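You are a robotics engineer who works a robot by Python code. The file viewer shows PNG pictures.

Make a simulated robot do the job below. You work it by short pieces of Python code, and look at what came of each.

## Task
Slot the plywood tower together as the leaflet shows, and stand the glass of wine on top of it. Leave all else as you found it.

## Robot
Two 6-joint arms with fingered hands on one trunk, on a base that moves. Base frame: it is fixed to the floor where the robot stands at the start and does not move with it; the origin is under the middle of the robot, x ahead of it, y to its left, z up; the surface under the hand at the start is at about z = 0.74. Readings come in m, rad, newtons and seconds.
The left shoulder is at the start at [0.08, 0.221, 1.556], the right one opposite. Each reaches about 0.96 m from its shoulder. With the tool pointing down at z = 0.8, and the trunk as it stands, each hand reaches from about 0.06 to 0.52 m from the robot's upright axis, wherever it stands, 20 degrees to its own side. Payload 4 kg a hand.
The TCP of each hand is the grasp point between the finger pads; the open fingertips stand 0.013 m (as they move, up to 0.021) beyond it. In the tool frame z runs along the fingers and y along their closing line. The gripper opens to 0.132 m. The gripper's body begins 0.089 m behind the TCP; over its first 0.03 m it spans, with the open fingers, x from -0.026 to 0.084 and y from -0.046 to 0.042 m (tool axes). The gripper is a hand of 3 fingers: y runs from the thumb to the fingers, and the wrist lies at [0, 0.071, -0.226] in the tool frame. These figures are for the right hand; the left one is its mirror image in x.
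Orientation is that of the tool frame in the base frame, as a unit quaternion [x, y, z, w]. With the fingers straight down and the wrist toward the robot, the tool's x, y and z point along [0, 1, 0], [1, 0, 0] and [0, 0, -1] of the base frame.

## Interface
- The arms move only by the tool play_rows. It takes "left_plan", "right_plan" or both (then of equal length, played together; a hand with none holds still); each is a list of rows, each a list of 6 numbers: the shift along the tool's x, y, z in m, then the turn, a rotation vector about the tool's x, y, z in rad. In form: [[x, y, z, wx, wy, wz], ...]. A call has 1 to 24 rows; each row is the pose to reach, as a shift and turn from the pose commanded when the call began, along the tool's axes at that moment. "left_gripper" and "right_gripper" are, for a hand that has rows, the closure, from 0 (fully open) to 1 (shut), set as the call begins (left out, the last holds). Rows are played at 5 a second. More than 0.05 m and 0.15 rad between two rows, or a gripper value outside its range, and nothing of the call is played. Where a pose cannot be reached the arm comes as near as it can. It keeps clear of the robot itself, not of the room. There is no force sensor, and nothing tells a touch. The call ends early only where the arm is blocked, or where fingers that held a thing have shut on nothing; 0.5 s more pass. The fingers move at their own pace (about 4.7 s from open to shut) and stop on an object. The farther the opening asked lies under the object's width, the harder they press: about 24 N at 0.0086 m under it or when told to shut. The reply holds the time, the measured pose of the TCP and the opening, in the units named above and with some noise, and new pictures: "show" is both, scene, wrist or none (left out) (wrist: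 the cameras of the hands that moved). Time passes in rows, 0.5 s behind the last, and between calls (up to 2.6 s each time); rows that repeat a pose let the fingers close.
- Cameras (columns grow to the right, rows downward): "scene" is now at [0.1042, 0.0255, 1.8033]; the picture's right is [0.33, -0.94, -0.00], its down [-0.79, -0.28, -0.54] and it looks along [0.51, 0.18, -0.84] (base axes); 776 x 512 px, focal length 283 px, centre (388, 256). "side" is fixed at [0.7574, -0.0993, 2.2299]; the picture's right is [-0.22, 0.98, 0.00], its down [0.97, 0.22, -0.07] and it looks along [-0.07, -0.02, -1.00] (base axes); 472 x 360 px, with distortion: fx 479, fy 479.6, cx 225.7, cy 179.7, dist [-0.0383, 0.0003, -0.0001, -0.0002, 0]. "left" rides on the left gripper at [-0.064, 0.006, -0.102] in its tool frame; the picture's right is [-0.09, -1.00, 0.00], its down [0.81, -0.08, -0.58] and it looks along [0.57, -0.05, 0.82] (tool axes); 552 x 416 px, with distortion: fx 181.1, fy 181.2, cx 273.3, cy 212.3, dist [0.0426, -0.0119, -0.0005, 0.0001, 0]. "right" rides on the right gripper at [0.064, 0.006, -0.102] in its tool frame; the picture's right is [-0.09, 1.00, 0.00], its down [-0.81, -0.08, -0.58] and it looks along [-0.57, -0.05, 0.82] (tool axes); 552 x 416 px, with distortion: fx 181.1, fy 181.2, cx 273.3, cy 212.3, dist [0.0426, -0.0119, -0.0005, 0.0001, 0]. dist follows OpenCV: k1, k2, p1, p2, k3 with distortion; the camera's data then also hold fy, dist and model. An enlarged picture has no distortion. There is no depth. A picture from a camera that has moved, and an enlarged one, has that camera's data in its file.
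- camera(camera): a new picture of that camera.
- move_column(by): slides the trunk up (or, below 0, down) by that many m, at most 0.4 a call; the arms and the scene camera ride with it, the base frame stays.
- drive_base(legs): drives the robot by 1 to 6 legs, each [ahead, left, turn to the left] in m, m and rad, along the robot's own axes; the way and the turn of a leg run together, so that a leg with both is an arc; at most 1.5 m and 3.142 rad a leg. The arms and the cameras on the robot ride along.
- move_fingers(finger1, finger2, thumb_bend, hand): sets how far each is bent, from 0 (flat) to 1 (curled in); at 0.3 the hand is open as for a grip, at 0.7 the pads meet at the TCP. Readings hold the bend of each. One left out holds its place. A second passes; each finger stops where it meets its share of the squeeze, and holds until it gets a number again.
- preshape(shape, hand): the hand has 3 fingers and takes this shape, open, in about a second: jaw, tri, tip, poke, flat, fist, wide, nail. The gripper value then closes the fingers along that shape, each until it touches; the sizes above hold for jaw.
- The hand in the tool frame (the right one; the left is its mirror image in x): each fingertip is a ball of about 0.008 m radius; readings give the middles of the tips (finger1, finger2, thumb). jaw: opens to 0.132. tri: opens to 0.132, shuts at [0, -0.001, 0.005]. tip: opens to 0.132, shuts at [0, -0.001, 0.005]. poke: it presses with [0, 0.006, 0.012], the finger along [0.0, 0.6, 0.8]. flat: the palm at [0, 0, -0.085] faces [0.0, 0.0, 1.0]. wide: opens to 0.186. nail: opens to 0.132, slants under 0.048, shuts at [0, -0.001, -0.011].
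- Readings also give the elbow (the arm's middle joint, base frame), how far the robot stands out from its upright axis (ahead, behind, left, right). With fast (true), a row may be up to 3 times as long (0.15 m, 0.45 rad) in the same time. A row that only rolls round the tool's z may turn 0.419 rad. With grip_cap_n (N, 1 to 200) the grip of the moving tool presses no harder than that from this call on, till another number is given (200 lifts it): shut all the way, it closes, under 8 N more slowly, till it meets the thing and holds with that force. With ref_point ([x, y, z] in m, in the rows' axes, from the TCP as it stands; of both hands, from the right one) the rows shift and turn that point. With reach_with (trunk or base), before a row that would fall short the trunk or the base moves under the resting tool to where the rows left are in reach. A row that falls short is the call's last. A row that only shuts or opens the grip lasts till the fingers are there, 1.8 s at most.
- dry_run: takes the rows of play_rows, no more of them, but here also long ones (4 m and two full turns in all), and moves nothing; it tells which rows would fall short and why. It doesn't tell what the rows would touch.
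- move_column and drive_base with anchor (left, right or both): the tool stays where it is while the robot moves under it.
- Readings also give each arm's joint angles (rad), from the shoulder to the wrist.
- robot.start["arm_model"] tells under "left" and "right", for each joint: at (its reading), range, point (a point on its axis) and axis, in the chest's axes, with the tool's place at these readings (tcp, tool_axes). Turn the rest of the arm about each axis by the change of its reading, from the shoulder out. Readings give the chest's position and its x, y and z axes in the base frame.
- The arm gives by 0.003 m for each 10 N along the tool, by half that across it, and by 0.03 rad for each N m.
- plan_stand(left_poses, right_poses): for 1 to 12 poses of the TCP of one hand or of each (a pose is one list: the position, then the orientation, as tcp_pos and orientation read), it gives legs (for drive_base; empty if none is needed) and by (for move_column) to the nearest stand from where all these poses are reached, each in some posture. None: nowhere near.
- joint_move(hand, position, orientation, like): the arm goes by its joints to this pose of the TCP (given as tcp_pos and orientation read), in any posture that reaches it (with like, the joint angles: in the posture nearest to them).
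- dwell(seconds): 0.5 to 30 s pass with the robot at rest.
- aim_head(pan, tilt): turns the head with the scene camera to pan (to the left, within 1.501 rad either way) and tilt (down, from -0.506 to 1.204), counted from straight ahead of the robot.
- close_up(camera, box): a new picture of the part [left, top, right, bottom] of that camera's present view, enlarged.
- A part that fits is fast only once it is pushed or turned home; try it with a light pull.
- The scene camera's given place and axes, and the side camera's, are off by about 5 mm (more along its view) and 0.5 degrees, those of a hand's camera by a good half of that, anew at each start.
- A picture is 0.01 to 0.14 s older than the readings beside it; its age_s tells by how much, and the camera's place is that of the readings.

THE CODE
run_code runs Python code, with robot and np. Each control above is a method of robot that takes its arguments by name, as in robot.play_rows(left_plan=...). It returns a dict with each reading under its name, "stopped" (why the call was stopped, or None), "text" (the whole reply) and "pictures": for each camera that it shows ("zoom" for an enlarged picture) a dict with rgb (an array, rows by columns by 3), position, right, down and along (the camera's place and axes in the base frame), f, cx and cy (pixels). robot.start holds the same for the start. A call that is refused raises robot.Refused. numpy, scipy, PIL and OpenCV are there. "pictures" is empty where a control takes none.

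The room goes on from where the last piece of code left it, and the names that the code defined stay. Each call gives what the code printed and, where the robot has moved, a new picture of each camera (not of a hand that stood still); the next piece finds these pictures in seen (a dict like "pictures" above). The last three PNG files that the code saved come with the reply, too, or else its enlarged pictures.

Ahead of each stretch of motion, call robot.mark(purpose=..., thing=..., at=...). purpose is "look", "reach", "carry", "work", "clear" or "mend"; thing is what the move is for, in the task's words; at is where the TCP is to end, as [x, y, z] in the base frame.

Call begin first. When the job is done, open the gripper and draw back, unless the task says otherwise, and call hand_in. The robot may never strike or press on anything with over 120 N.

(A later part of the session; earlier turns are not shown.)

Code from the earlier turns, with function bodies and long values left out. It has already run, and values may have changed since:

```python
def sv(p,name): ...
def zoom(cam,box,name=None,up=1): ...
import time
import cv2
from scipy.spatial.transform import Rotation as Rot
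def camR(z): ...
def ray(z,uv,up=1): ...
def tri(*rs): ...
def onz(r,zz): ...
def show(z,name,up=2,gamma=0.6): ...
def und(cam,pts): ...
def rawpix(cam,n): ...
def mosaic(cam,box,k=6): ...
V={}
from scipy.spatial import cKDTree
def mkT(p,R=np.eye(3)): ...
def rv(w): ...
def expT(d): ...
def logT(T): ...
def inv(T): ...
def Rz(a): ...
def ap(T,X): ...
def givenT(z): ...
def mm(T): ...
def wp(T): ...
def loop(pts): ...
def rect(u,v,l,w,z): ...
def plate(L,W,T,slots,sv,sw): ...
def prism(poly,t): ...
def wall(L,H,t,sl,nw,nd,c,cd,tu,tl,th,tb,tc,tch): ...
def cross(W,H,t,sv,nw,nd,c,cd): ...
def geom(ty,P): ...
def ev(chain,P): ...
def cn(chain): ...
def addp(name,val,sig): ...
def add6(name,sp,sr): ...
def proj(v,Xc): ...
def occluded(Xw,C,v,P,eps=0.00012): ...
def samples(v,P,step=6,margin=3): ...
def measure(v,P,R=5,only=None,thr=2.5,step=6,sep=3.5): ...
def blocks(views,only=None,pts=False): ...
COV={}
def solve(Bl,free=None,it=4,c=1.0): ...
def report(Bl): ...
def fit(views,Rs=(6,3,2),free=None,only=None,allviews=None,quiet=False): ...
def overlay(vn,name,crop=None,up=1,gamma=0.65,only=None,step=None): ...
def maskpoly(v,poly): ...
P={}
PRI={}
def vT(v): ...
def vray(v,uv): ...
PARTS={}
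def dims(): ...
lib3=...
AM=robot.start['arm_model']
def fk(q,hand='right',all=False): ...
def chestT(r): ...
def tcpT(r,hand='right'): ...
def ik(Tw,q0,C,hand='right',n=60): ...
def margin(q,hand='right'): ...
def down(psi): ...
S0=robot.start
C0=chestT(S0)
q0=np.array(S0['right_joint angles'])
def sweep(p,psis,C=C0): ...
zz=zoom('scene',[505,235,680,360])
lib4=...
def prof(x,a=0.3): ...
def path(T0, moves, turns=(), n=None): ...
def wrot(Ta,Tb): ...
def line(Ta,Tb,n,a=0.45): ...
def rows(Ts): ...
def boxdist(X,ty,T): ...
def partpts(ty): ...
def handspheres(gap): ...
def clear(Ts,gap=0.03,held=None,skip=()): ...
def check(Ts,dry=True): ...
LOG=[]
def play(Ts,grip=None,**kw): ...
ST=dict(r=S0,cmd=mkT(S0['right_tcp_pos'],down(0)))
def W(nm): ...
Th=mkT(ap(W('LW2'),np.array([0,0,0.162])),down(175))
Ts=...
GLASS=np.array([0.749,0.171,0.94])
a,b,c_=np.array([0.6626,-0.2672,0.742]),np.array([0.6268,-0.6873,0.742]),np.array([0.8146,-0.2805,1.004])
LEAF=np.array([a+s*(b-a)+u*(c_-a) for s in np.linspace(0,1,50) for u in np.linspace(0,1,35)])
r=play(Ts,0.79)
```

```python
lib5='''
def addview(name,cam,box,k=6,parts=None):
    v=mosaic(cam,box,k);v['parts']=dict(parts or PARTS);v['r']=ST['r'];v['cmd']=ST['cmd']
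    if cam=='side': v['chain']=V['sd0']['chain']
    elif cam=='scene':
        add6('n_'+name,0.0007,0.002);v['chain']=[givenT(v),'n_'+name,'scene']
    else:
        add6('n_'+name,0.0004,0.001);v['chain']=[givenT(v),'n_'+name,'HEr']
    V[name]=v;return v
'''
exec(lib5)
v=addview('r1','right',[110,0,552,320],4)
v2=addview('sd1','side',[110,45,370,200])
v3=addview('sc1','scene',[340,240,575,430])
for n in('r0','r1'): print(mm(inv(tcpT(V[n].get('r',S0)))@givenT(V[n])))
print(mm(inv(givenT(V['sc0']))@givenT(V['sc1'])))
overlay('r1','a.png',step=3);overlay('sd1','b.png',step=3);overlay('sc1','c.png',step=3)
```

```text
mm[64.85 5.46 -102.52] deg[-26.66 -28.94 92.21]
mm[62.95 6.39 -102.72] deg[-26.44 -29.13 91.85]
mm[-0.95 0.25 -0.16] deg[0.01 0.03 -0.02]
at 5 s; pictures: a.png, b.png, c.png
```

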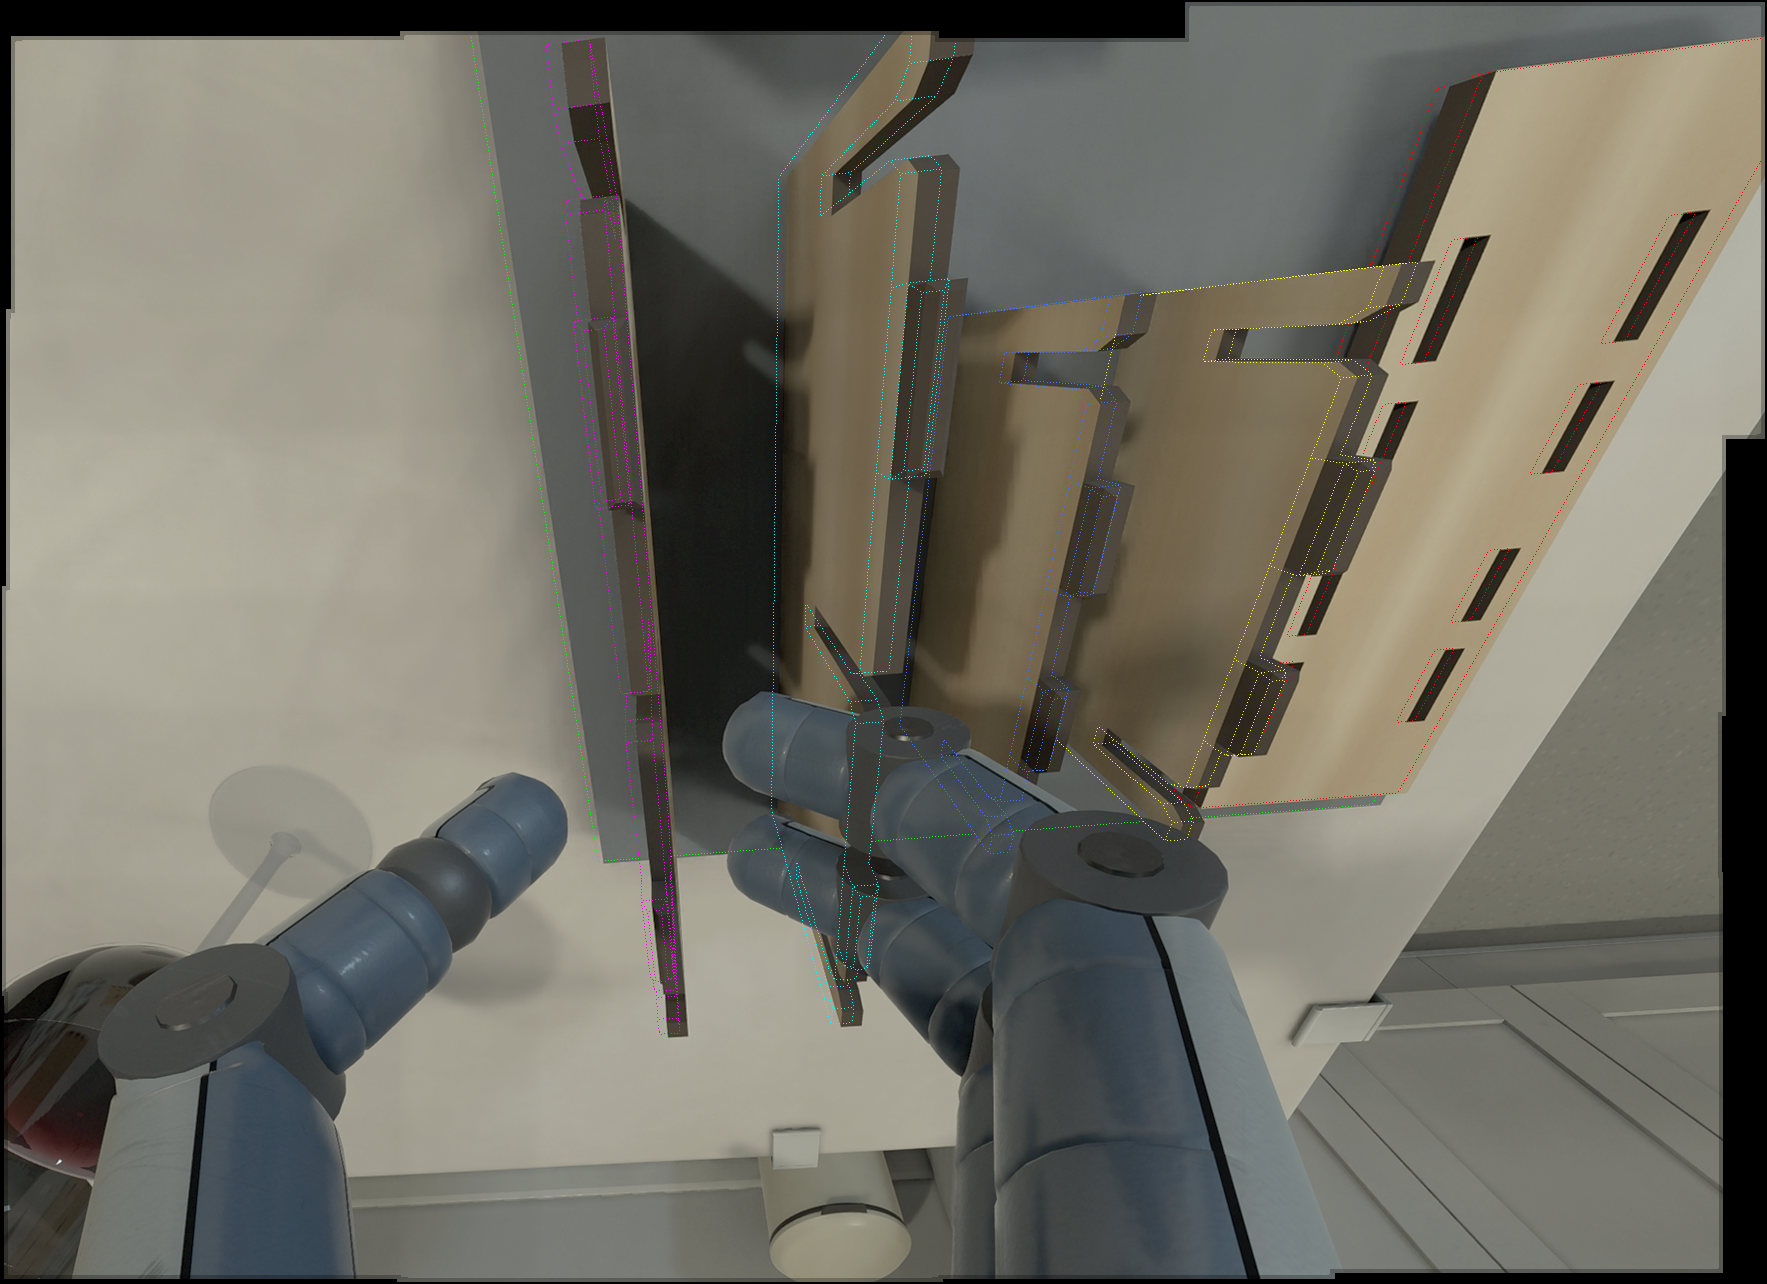

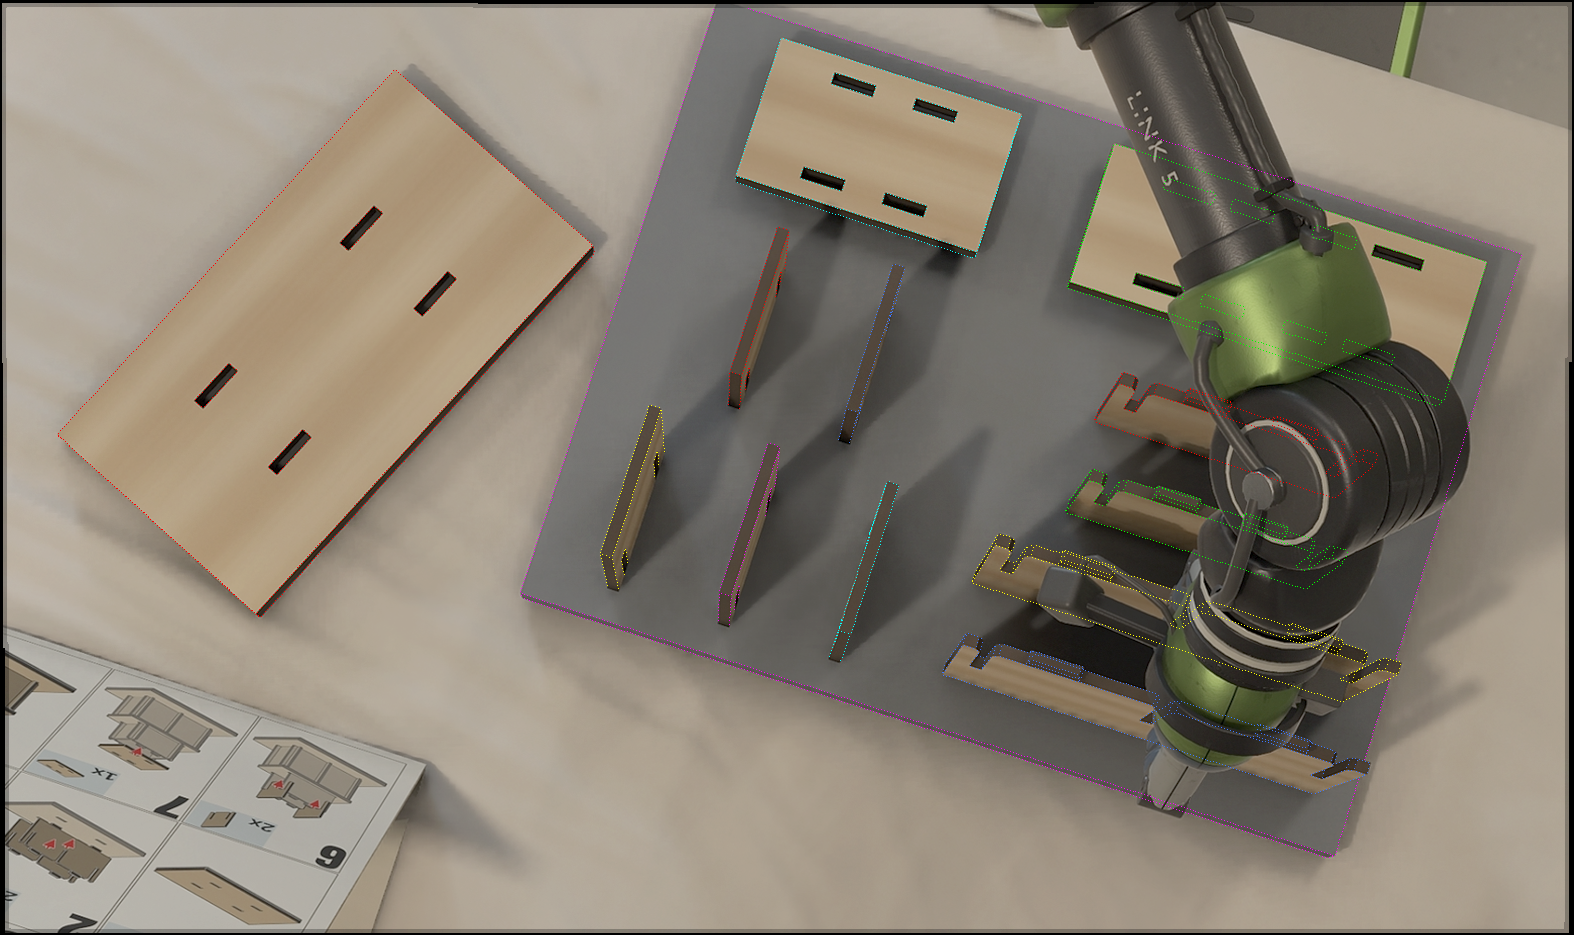

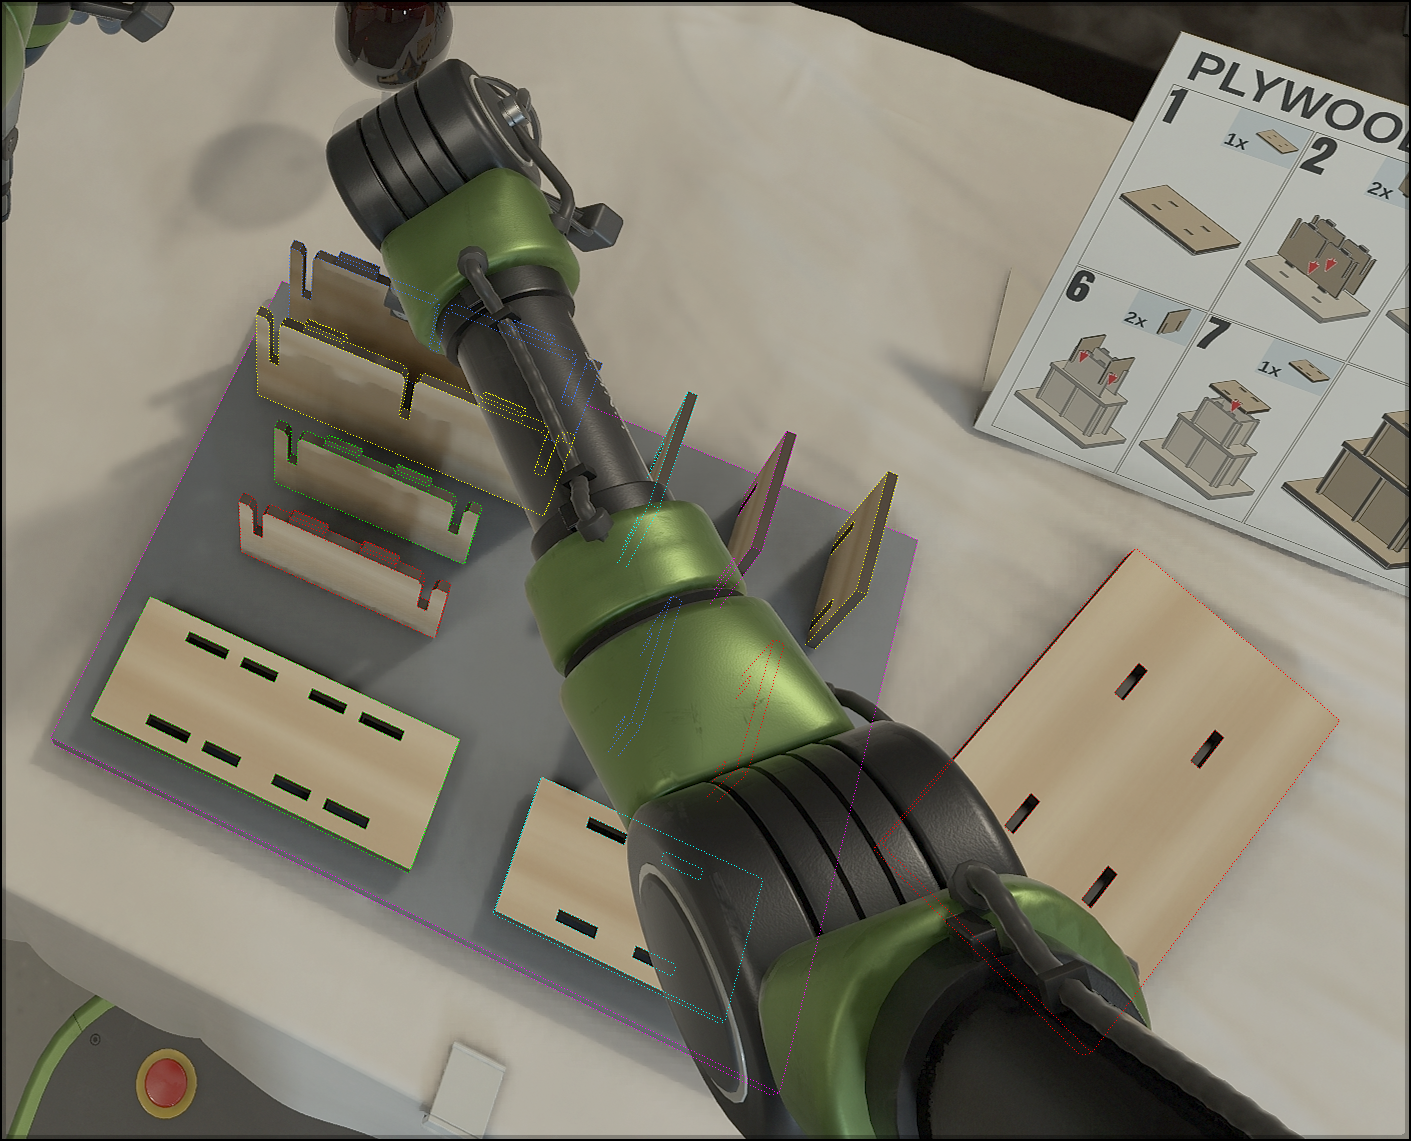

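```python
lib6='''
def armcaps(r,hand='right'):
    C=chestT(r);T,p,a=fk(np.array(r[hand+'_joint angles']),hand,True);p=ap(C,p);a=a@C[:3,:3].T;T=tcpT(r,hand);sx=1 if hand=='right' else -1
    w=p[5];f=w-p[4];f/=np.linalg.norm(f);t=lambda *x:ap(T,np.array(x)*[sx,1,1])
    return [(p[1],p[3],0.062),(p[3]-0.03*a[3],p[3]+0.03*a[3],0.068),(p[3],p[4]+0.03*f,0.058),(p[4],w,0.038),(w-0.085*f,w,0.053),(w-0.025*a[5],w+0.025*a[5],0.055),(w,t(0,0.02,-0.16),0.045),(t(0,0.02,-0.16),t(0,0,-0.105),0.043),(t(-0.03,0,-0.12),t(0.072,0.006,-0.115),0.022)]
def fingercaps(r,hand='right'):
    out=[]
    for tip in r[hand+'_fingertips']:
        out+=fcap(np.array(tip),-1 if len(out)==4 else 1)
    return out
FB=dict(y=0.030,z=-0.085,l1=0.066,l2=0.044)
def fcap(tip,s):
    b=np.array([tip[0],s*FB['y'],FB['z']]);d=tip-b;L=np.linalg.norm(d);d/=L;a=(FB['l1']**2-FB['l2']**2+L*L)/(2*L);h=np.sqrt(max(FB['l1']**2-a*a,0))
    k=b+a*d+h*s*np.array([0,d[2],-d[1]])
    return [(b,k,0.014),(k,tip,0.0105)]
def maskcaps(v,caps,pad=0.002):
    Ti=inv(vT(v));m=np.ones(v['ok'].shape,np.uint8);u=np.random.RandomState(0).randn(300,3);u/=np.linalg.norm(u,axis=1)[:,None]
    for a,b,r in caps:
        X=ap(Ti,np.r_[a+(r+pad)*u,b+(r+pad)*u]);X=X[X[:,2]>0.01]
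        if len(X)>5: cv2.fillConvexPoly(m,cv2.convexHull(np.clip(proj(v,X),-2e4,2e4).astype(np.int32)),0)
    v['ok']=v['ok']&(m>0)
'''
exec(lib6)
for n in('sd1','sc1'): maskcaps(V[n],armcaps(ST['r']))
v=V['r1']
maskpoly(v,[(718,740),(760,685),(870,700),(940,700),(980,745),(1080,805),(1180,820),(1235,870),(1345,1284),(945,1284),(955,1075),(860,970),(780,925),(720,865),(750,820),(770,800)])
maskpoly(v,[(515,765),(572,805),(565,865),(350,1075),(360,1284),(65,1284),(95,1020),(190,945),(265,930),(380,845)])
v['pts']=dict(LW2=[('-Ll/2,t/2,Hl',(605,38)),('-Ll/2,-t/2,Hl',(562,43)),('Ll/2,t/2,Hl',(688,1036))],deck=[('-Ld/2,-Wd/2,0',(1497,70)),('Ld/2,Wd/2,0',(1407,793))],rack=[('Lk/2,-Wk/2,0',(604,863))],SW1=[('-Ls/2,t/2,Hs',(1435,261))])
allv=['sc0','sd0','r0']
solve(blocks(allv)+blocks(['r1'],pts=True),it=5,c=30)
allv=list(V);fit(['r1','sd1','sc1'],(4,3,2),allviews=allv);dims()
for k in('side','scene','HEr','n_r0','n_r1','n_sc1'):print(k,P[k],COV[k])
for k in PARTS: print(k,wp(W(k)))
HEg=mkT([0.064,0.006,-0.1023],Rot.from_rotvec(np.radians([-26.55,-29.03,92.03])).as_matrix())
def camtool(): return HEg@expT(P['HEr'])
def toolpt(v,uv,x):
    T=camtool();d=T[:3,:3]@np.array([(uv[0]-v['cx'])/v['f'],(uv[1]-v['cy'])/v['f'],1]);return T[:3,3]+d*(x-T[0,3])/d[0]
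print('tips proj',proj(v,ap(inv(camtool()),np.array(r['right_fingertips']))))
print('f1 knuckle',toolpt(v,(1120,860),0.012+0.011),toolpt(v,(1228,878),0.023),'dip',toolpt(v,(910,733),0.012+0.009),toolpt(v,(968,735),0.021))
print('th knuckle',toolpt(v,(197,1008),0.011),toolpt(v,(98,1045),0.011),'dip',toolpt(v,(432,893),0))
print('tcp by cam',mm(inv(ST['cmd'])@givenT(v)@inv(HEg)), mm(inv(mkT(S0['right_tcp_pos'],down(0)))@givenT(V['r0'])@inv(HEg)))
overlay('r1','a.png',step=3);overlay('sd1','b.png',step=3,up=0.6);overlay('sc1','c.png',step=3,up=0.6)
```

```text
r1 deck 519/535 0.06; rack 185/186 0.05; LW1 486/577 0.12; LW2 405/726 0.11; SW1 449/538 0.07; SW2 369/419 0.09
sd1 base 438/439 0.10; deck 35/75 0.08; roof 247/248 0.06; rack 483/514 0.10; LW1 33/53 0.15; LW2 121/177 0.08; SW1 21/39 0.13; SW2 41/50 0.19; CL1 72/75 0.30; CL2 64/74 0.05; CL3 71/77 0.06; CS1 41/74 0.14; CS2 65/74 0.08
sc1 base 104/170 0.07; deck 341/341 0.12; roof 7/50 0.15; rack 285/298 0.06; LW1 112/125 0.07; LW2 5/5 0.14; SW1 109/165 0.08; SW2 113/152 0.10; CL1 12/19 0.16; CL2 35/41 0.10; CL3 68/73 0.10
{'Lb': ((259.99), (0.03)), 'Wb': ((140.01), (0.03)), 'Tb': ((15.81), (0.16)), 'tuL': ((55.99), (0.01)), 'slL': ((26.56), (0.08)), 'sv': ((25.99), (0.01)), 'sw': ((6.25), (0.04)), 'Ld': ((200.0), (0.02)), 'Wd': ((76.01), (0.02)), 'Td': ((11.99), (0.03)), 'slLd': ((26.61), (0.03)), 'tuS': ((22.0), (0.01)), 'slS': ((22.59), (0.04)), 'swd': ((6.26), (0.02)), 'Lr': ((130.01), (0.03)), 'Tr': ((11.99), (0.03)), 'slSr': ((22.52), (0.07)), 'Lk': ((440.0), (0.03)), 'Wk': ((330.0), (0.03)), 'Tk': ((17.66), (0.36)), 'Ll': ((199.99), (0.02)), 'Hl': ((119.83), (0.19)), 't': ((5.98), (0.01)), 'nuL': ((87.99), (0.01)), 'nw': ((6.43), (0.01)), 'ndL': ((60.36), (0.09)), 'c': ((2.48), (0.01)), 'cd': ((6.11), (0.05)), 'tlL':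 ((26.02), (0.02)), 'th': ((11.42), (0.02)), 'tbL': ((11.4), (1.0)), 'tc': ((1.38), (0.01)), 'tch': ((2.41), (0.03)), 'Ls': ((130.01), (0.02)), 'Hs': ((89.81), (0.1)), 'nuS': ((52.99), (0.01)), 'ndS': ((45.36), (0.04)), 'tlS': ((22.01), (0.02)), 'tbS': ((11.4), (1.0)), 'Wc': ((76.01), (0.02)), 'HcL': ((119.76), (0.98)), 'ndcL': ((60.42), (0.99)), 'HcS': ((89.8), (0.98)), 'ndcS': ((45.3), (0.99))}
side [ 0.0011 -0.0018 -0.0032 -0.0023 -0.0012 -0.0031] [0.0008 0.0008 0.0024 0.0004 0.0005 0.0035]
scene [-0.0023  0.0033 -0.0031  0.0064  0.0086 -0.0014] [0.0016 0.0015 0.0021 0.0006 0.002  0.003 ]
HEr [-0.0008 -0.0012  0.0011  0.0036 -0.0008 -0.0009] [0.0003 0.0014 0.002  0.0007 0.0021 0.0029]
n_r0 [ 0.      0.0003 -0.0005 -0.      0.0001 -0.001 ] [0.0004 0.0004 0.0003 0.0008 0.0008 0.0007]
n_r1 [-0.     -0.0004  0.0005  0.0002 -0.0002  0.001 ] [0.0004 0.0004 0.0003 0.0008 0.0008 0.0007]
n_sc1 [ 0.0003  0.0004 -0.0001  0.0003 -0.0003  0.0001] [0.0004 0.0005 0.0002 0.0005 0.0004 0.0002]
base [0.4598 -0.3679 0.7598] yaw -28.97 p -0.00 r -0.00
deck [0.3205 0.1039 0.7829] yaw 84.99 p -0.02 r 0.00
roof [0.3017 -0.1102 0.7828] yaw 85.01 p 0.01 r 0.01
rack [0.4213 -0.0053 0.7608] yaw 85.00 p -0.01 r -0.00
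LW1 [0.5146 0.0869 0.7611] yaw 85.00 p -0.01 r 0.01
LW2 [0.5644 0.0825 0.7611] yaw 85.01 p 0.00 r -0.00
SW1 [0.4151 0.0956 0.7611] yaw 85.01 p -0.00 r -0.02
SW2 [0.4648 0.0913 0.7611] yaw 85.01 p -0.00 r -0.01
CL1 [0.5260 -0.0696 0.8685] yaw -4.94 p -0.12 r 0.12
CL2 [0.5208 -0.1295 0.8682] yaw -5.03 p -0.01 r 0.04
CL3 [0.5156 -0.1892 0.8682] yaw -5.00 p -0.03 r -0.00
CS1 [0.4139 -0.0900 0.8382] yaw -4.98 p -0.01 r 0.03
CS2 [0.4086 -0.1498 0.8382] yaw -5.03 p 0.01 r 0.01
tips proj [[771.9666 735.1461]
 [767.6018 860.0376]
 [512.6388 826.0571]]
f1 knuckle [ 0.023   0.0446 -0.0474] [ 0.023   0.0517 -0.051 ] dip [ 0.021   0.0359 -0.015 ] [ 0.021   0.0425 -0.0169]
th knuckle [ 0.011  -0.0479 -0.046 ] [ 0.011  -0.0562 -0.0505] dip [ 0.     -0.0328 -0.0135]
tcp by cam mm[0.02 0.80 -2.10] deg[0.11 0.25 -0.02] mm[0.85 -0.38 -0.20] deg[0.07 -0.09 0.05]
at 5 s; pictures: a.png, b.png, c.png
```

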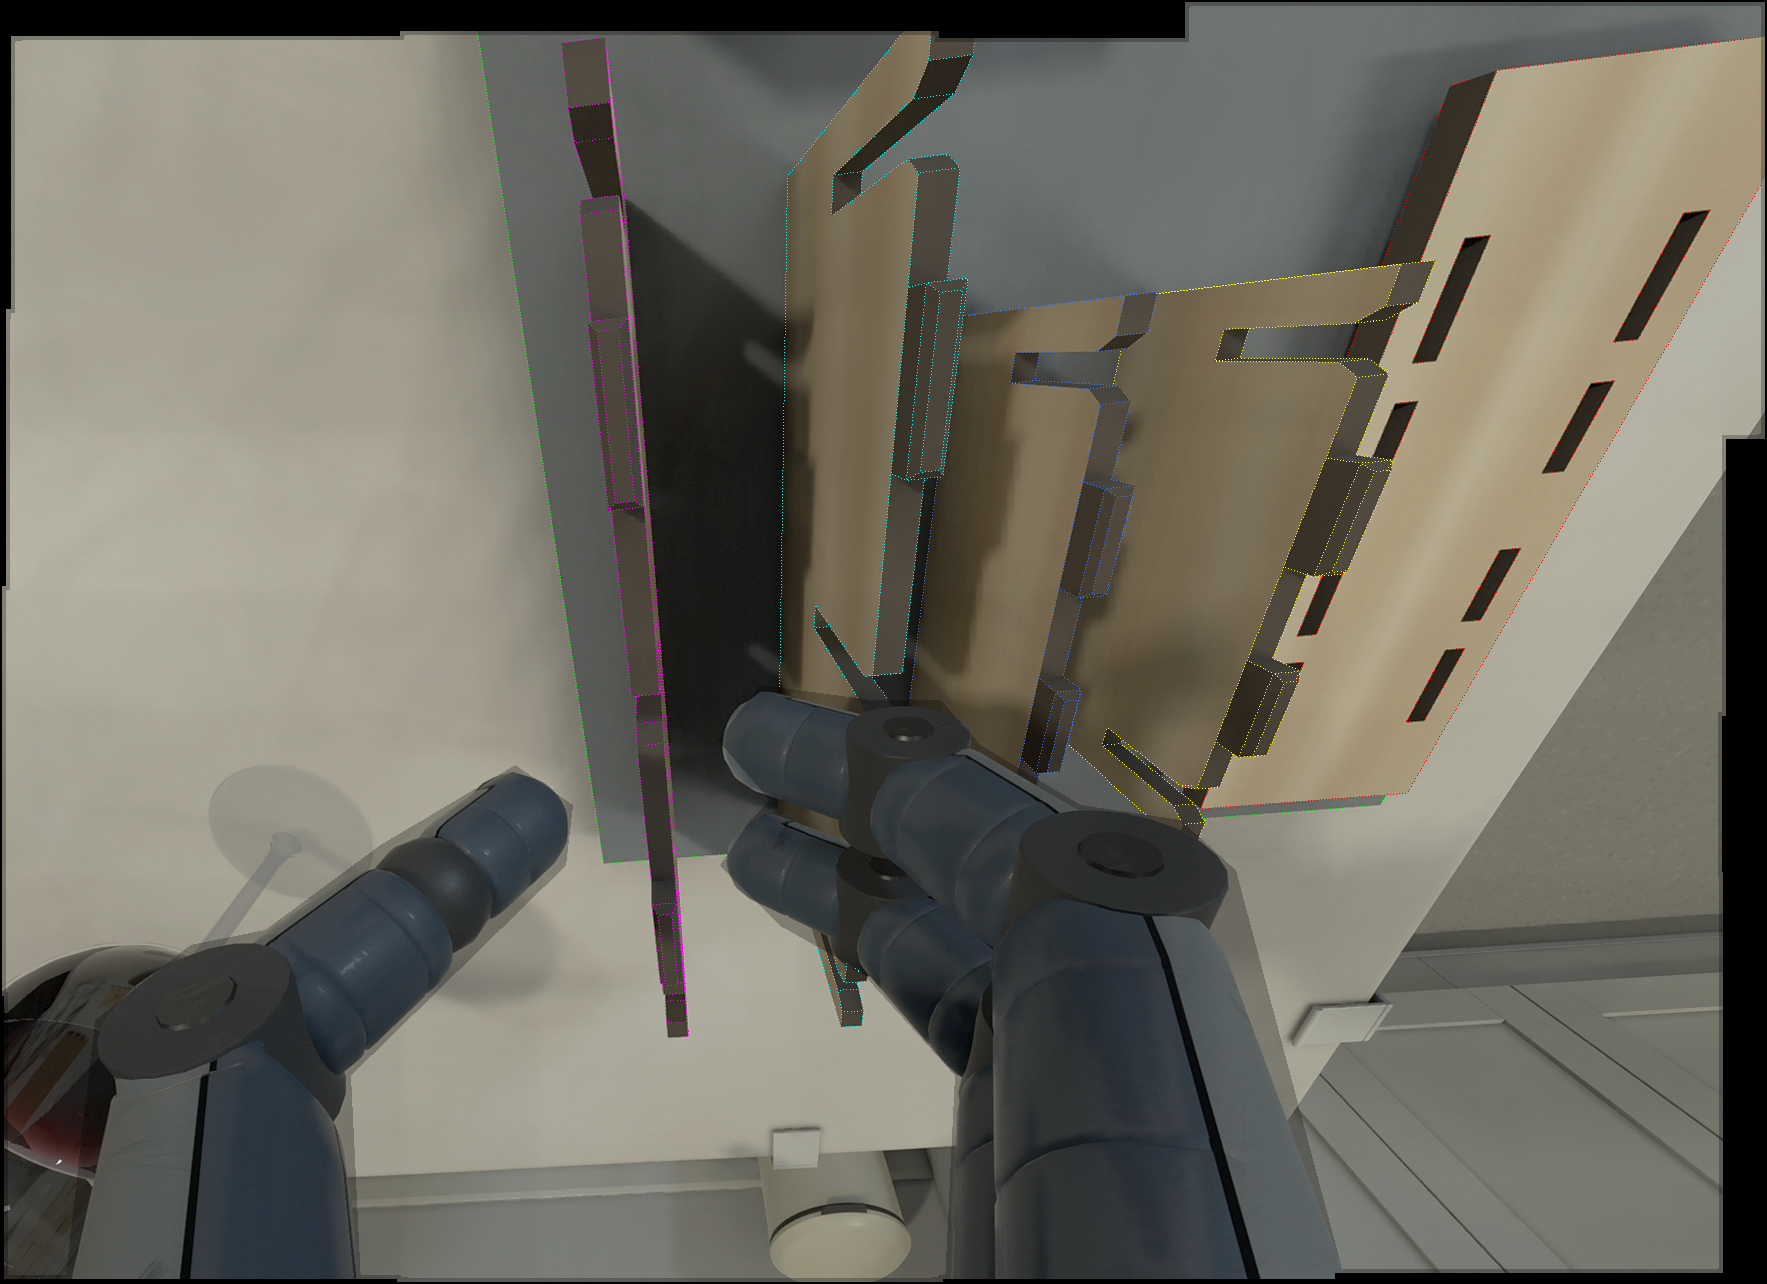

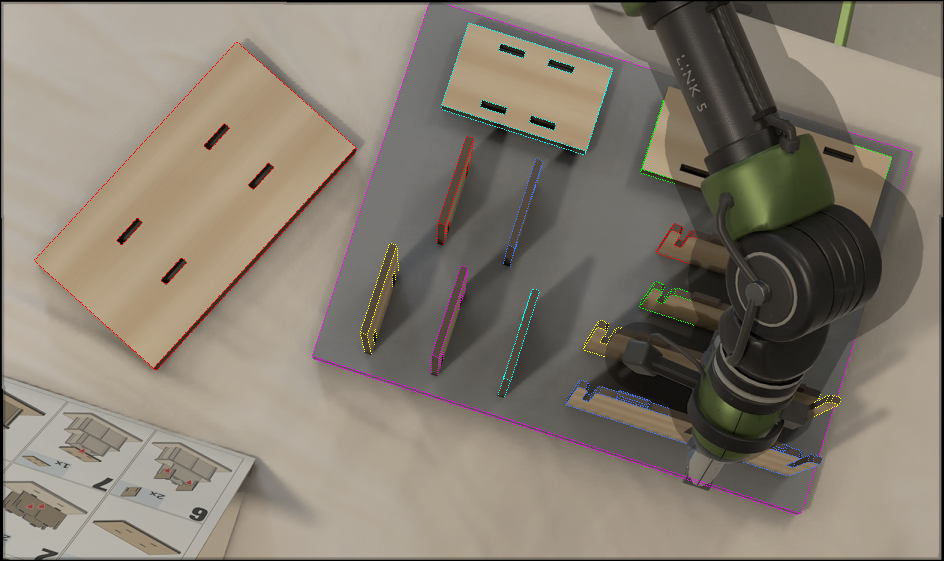

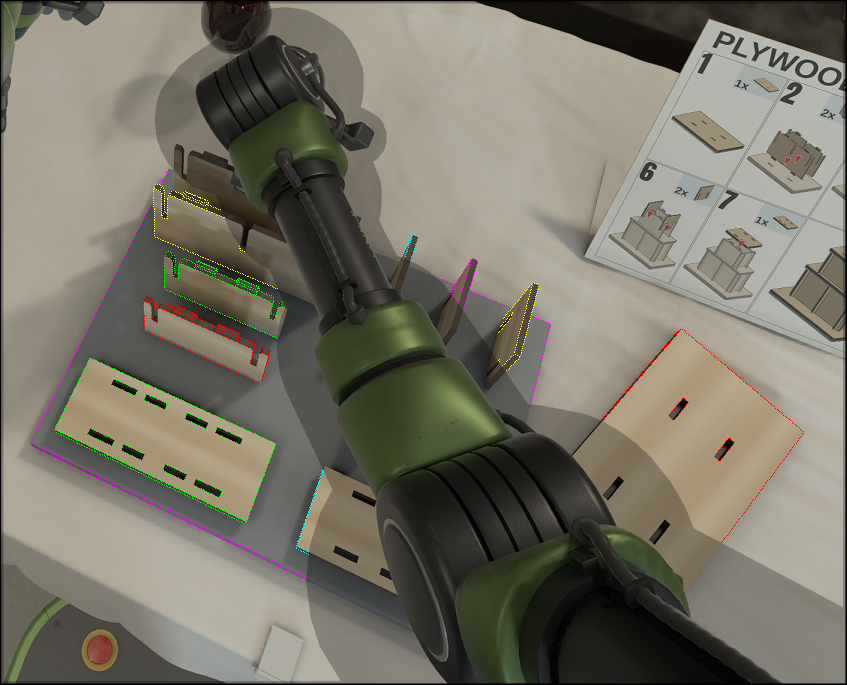

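```python
lib7='''
def actual(v): return vT(v)@inv(camtool())
def rebase(v):
    print('rebase',mm(inv(ST['cmd'])@actual(v)));ST['cmd']=actual(v)
def fl(p): return [float(x) for x in p]
RW=np.diag([-1.,1,-1])   # tool axes in a wall's frame: y along the wall's +v
def graspT(nm,w,v=0.0007,R=RW,u=0): return W(nm)@mkT([u,v,w],R)
'''
exec(lib7)
rebase(V['r1'])
Tg=graspT('LW2',0.102);print(wp(Tg),wp(ST['cmd']))
Ts=line(ST['cmd'],Tg,6);check(Ts,False)
r=play(Ts,0.86)
z=robot.camera(camera='right')['pictures']['right'];print('by cam',mm(inv(ST['cmd'])@givenT(z)@inv(HEg)))
```

```text
rebase mm[0.05 0.77 -1.46] deg[0.08 0.26 0.03]
[0.5637 0.0826 0.8631] yaw -94.99 p -0.00 r -180.00 [0.5648 0.0824 0.9240] yaw -95.03 p -0.26 r -179.92
margins [0.79 0.82 0.86 0.79 0.72 0.7 ] qend [-0.64  0.48  0.    0.74 -0.66 -0.78 -2.04] max step [0.018 0.001]
t 7.8 stopped: None | tcp [0.5629 0.0824 0.8623] err(tool) mm[0.25 0.79 0.80] deg[-0.25 -0.07 0.28] gap 0.0195 trunk [-0.809, 0.031]
by cam mm[-1.34 0.49 0.86] deg[-0.19 -0.23 0.07]
at 8 s; pictures: scene, right, side
```

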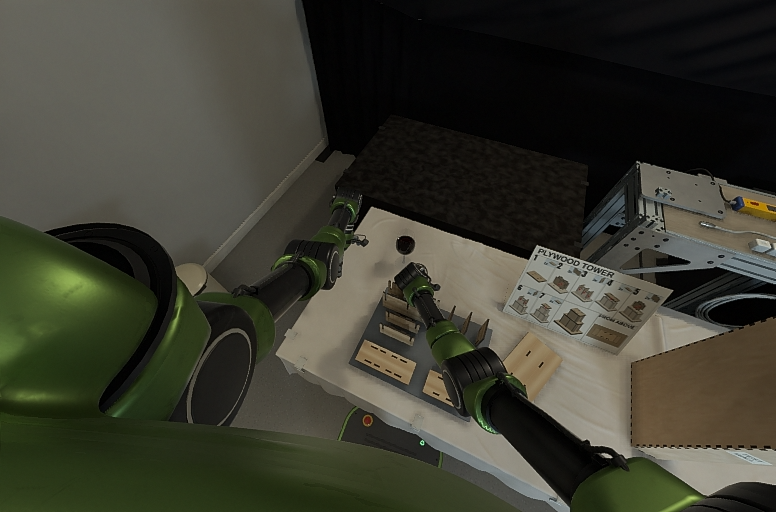

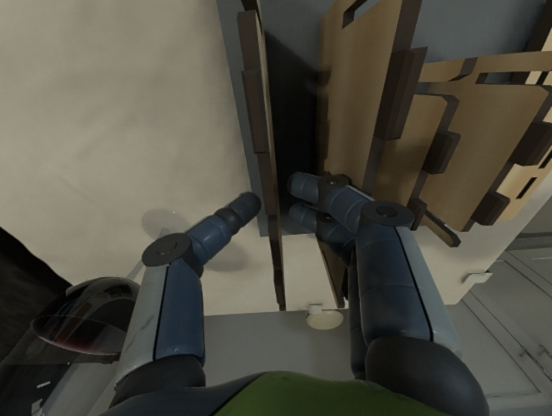

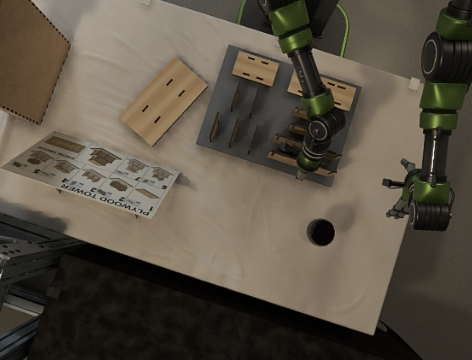

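```python
lib8='''
FB=dict(y=0.032,z=-0.087,l1=0.042,l2=0.059)
def fcap(tip,s):
    b=np.array([tip[0],s*FB['y']-(0.002 if s<0 else 0),FB['z']]);d=tip-b;L=np.linalg.norm(d);d/=L;l2=max(FB['l2'],L-FB['l1']+0.001);a=(FB['l1']**2-l2**2+L*L)/(2*L);h=np.sqrt(max(FB['l1']**2-a*a,0))
    k=b+a*d+h*s*np.array([0,d[2],-d[1]]);e=(tip-k)/np.linalg.norm(tip-k);m=k+0.57*(tip-k)+0.0048*s*np.array([0,e[2],-e[1]])
    return [(b,k,0.0125),(k,m,0.0105),(m,tip,0.008)]
def fingercaps(r,T=None,hand='right'):
    T=np.eye(4) if T is None else T
    return [(ap(T,a),ap(T,b),rr) for i,tip in enumerate(r[hand+'_fingertips']) for a,b,rr in fcap(np.array(tip),-1 if i==2 else 1)]
def handspheres(gap):
    S=[]
    for x,s in((0.012,1),(-0.012,1),(0,-1)):
        for a,b,rr in fcap(np.array([x,s*(gap/2+0.008)-0.001,0.005]),s): S+=[(*(a+k*(b-a)),min(rr,0.011) if rr>0.011 else min(rr,0.009)) for k in np.linspace(0,1,8)]
    S+=[(0.064,0.006,-0.11,0.022),(0,0,-0.12,0.045),(0,0.02,-0.17,0.045),(0,0.071,-0.226,0.075)]
    return np.array(S)
def armcaps(r,hand='right'):
    C=chestT(r);T,p,a=fk(np.array(r[hand+'_joint angles']),hand,True);p=ap(C,p);a=a@C[:3,:3].T;T=tcpT(r,hand);sx=1 if hand=='right' else -1
    w=p[5];f=w-p[4];f/=np.linalg.norm(f);t=lambda *x:ap(T,np.array(x)*[sx,1,1])
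    return [(p[1],p[3],0.04),(p[3]-0.012*a[3],p[3]+0.012*a[3],0.052),(p[3],p[4]+0.03*f,0.045),(p[4],w,0.028),(w-0.07*f,w,0.042),(w-0.015*a[5],w+0.015*a[5],0.042),(w,t(0,0.02,-0.16),0.036),(t(0,0.02,-0.16),t(0,0,-0.105),0.036),(t(-0.03,0,-0.12),t(0.072,0.006,-0.115),0.018)]+fingercaps(r,T,hand)
def addview(name,cam,box,k=6,parts=None):
    v=mosaic(cam,box,k);v['parts']=dict(parts or PARTS);v['r']=ST['r'];v['cmd']=ST['cmd'];v['ok0']=v['ok'].copy()
    if cam=='side': v['chain']=V['sd0']['chain']
    elif cam=='scene':
        add6('n_'+name,0.0007,0.001);v['chain']=[givenT(v),'n_'+name,'scene']
    else:
        add6('n_'+name,0.0006,0.002);v['chain']=[givenT(v),'n_'+name,'HEr']
    maskcaps(v,fingercaps(ST['r'],actual(v)),0.0005) if cam=='right' else maskcaps(v,armcaps(ST['r']))
    V[name]=v;return v
def edgemaps(v,sig):
    a=cv2.GaussianBlur(v['rgb'].astype(np.float32),(0,0),1.0);gx=cv2.Sobel(a,cv2.CV_32F,1,0)/8;gy=cv2.Sobel(a,cv2.CV_32F,0,1)/8
    A=(gx*gx).sum(2);B=(gy*gy).sum(2);Cc=(gx*gy).sum(2);mag=np.clip((np.sqrt(A+B)-1.5)/6,0,1)*v['ok'];th=0.5*np.arctan2(2*Cc,A-B)
    raw=[(mag*np.clip(1-np.abs((th-k*np.pi/8+np.pi/2)%np.pi-np.pi/2)/(np.pi/8),0,1)).astype(np.float32) for k in range(8)]
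    return [np.stack([np.sqrt(cv2.GaussianBlur(m,(0,0),s)+0.01) for m in raw]) for s in sig]
def coarse(views,name,sig=None,only=None,blur=(5,2.5,1),N=250):
    sig=np.array(PRI[name][1] if sig is None else sig,float);rs=np.random.RandomState(1);items=[]
    for vn in views:
        v=V[vn];M=edgemaps(v,blur)
        for nm,d in samples(v,P,10).items():
            ty,ch=v['parts'][nm]
            if (only and nm not in only) or (name in cn(ch))==(name in cn(v['chain'])): continue
            E=geom(ty,P)[0][d['ei']];k=np.round((np.arctan2(d['tg'][:,0],-d['tg'][:,1])%np.pi)/(np.pi/8)).astype(int)%8
            items.append((v,M,ch,E[:,0]+d['s'][:,None]*(E[:,1]-E[:,0]),k))
    def score(x,l):
        P[name]=x;s=0
        for v,M,ch,X,k in items:
            uv=proj(v,ap(inv(ev(v['chain'],P))@ev(ch,P),X)).astype(int);H,Wd=v['ok'].shape
            s+=M[l][k,np.clip(uv[:,1],0,H-1),np.clip(uv[:,0],0,Wd-1)].sum()
        return s
    mu=P[name].copy();Cv=np.diag(sig**2)
    for l in [0,0,0,1,1,2,2]:
        X=rs.multivariate_normal(mu,Cv,N);X[0]=mu;sc=np.array([score(x,l) for x in X]);e=X[np.argsort(-sc)[:N//10]]
        Cv=(e-mu).T@(e-mu)/len(e)+np.diag((0.03*sig)**2);mu=e.mean(0)
    P[name]=mu
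def locate(vn,only=None):
    coarse([vn],'n_'+vn,only=only);fit([vn],(4,2),free=['n_'+vn],only=only);print(' n',mm(expT(P['n_'+vn])))
'''
exec(lib8)
t0=time.time()
v=addview('r2','right',[190,0,450,300],4);locate('r2');print(time.time()-t0)
print('actual vs cmd',mm(inv(ST['cmd'])@actual(v)))
overlay('r2','a.png',step=4)
```

```text
r2 rack 163/166 0.06; LW1 175/775 1.15; LW2 702/988 0.13; SW1 79/95 0.07; SW2 294/315 0.15
 n mm[0.35 -0.69 -1.85] deg[0.10 -0.03 -0.00]
7.5852210521698
actual vs cmd mm[0.43 0.94 -0.15] deg[-0.17 -0.14 0.09]
at 8 s; pictures: a.png
```

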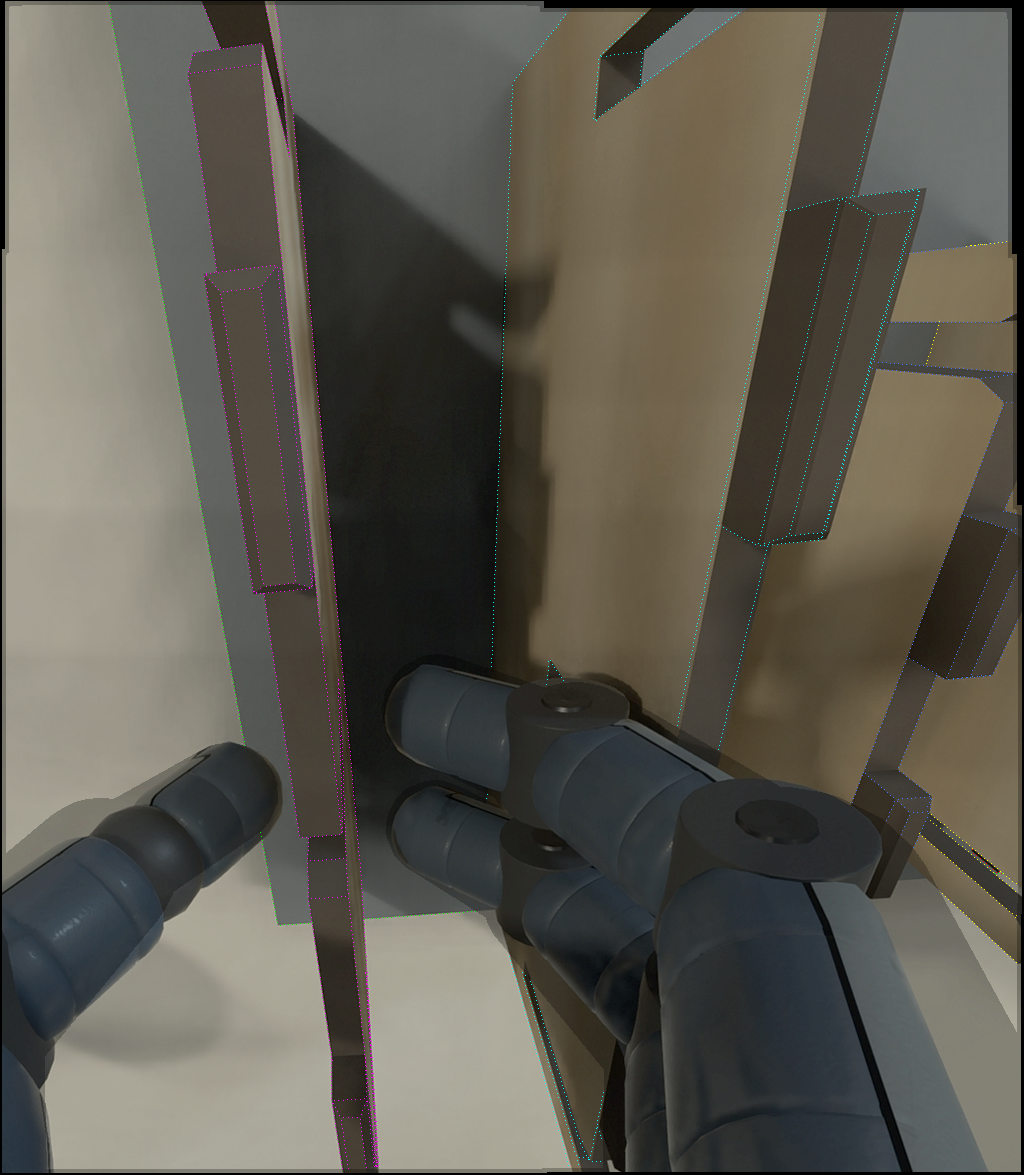

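```python
for n in('r0','r1','r2'): PRI['n_'+n][1][:]=[0.0009]*3+[0.0025]*3
PRI['n_sc1'][1][:]=[0.001]*3+[0.002]*3
fit(['r2'],(4,3,2),allviews=list(V))
for k in('HEr','n_r0','n_r1','n_r2'):print(k,mm(expT(P[k])))
print('actual vs cmd',mm(inv(ST['cmd'])@actual(V['r2'])),wp(W('LW1')),wp(W('LW2')))
r=play([ST['cmd']],1.0);print(r['right_fingertips'],r['right_bend'])
PARTS['LW2']=('LW',[W('LW2'),'LW2_1']);add6('LW2_1',0.001,[0.015,0.003,0.003])
v=addview('r3','right',[190,0,450,300],4);locate('r3',only=['rack','LW1','SW1','SW2'])
coarse(['r3'],'LW2_1');fit(['r3'],(4,2),free=['n_r3','LW2_1'])
print('actual vs cmd',mm(inv(ST['cmd'])@actual(v)));print(mm(expT(P['LW2_1'])),COV['LW2_1'])
overlay('r3','a.png',step=4)
```

```text
r2 rack 163/166 0.07; LW1 247/774 0.70; LW2 699/988 0.12; SW1 79/95 0.05; SW2 293/318 0.11
HEr mm[-0.69 -1.42 0.80] deg[0.22 -0.05 -0.05]
n_r0 mm[0.03 0.08 -0.18] deg[-0.01 0.01 -0.06]
n_r1 mm[-0.22 0.06 1.31] deg[-0.01 -0.00 0.05]
n_r2 mm[0.13 -0.26 -1.06] deg[0.08 -0.02 -0.00]
actual vs cmd mm[-0.38 0.66 0.24] deg[-0.18 -0.15 0.09] [0.5147 0.0874 0.7608] yaw 85.03 p -0.02 r 0.05 [0.5646 0.0829 0.7608] yaw 85.01 p 0.01 r 0.00
t 9.3 stopped: None | tcp [0.5634 0.0825 0.8631] err(tool) mm[0.11 0.30 -0.00] deg[-0.33 0.01 0.28] gap 0.0035 trunk [-0.809, 0.031]
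[[0.0123, 0.0075, 0.0056], [-0.0121, 0.0079, 0.0047], [0.0006, -0.0087, 0.0033]] [0.7, 0.7, 0.69]
r3 rack 134/160 0.41; LW1 335/708 0.87; SW1 70/94 0.18; SW2 175/388 0.86
 n mm[2.43 0.50 -1.10] deg[0.39 -0.62 -0.21]
r3 rack 130/163 0.42; LW1 334/705 0.82; LW2 553/879 0.15; SW1 74/94 0.15; SW2 177/387 0.82
actual vs cmd mm[-0.41 1.87 0.49] deg[0.32 0.19 0.28]
mm[-0.77 -0.29 0.79] deg[-1.69 0.42 -0.19] [0.0001 0.     0.     0.0003 0.0005 0.0002]
at 10 s; pictures: scene, right, side, a.png
```

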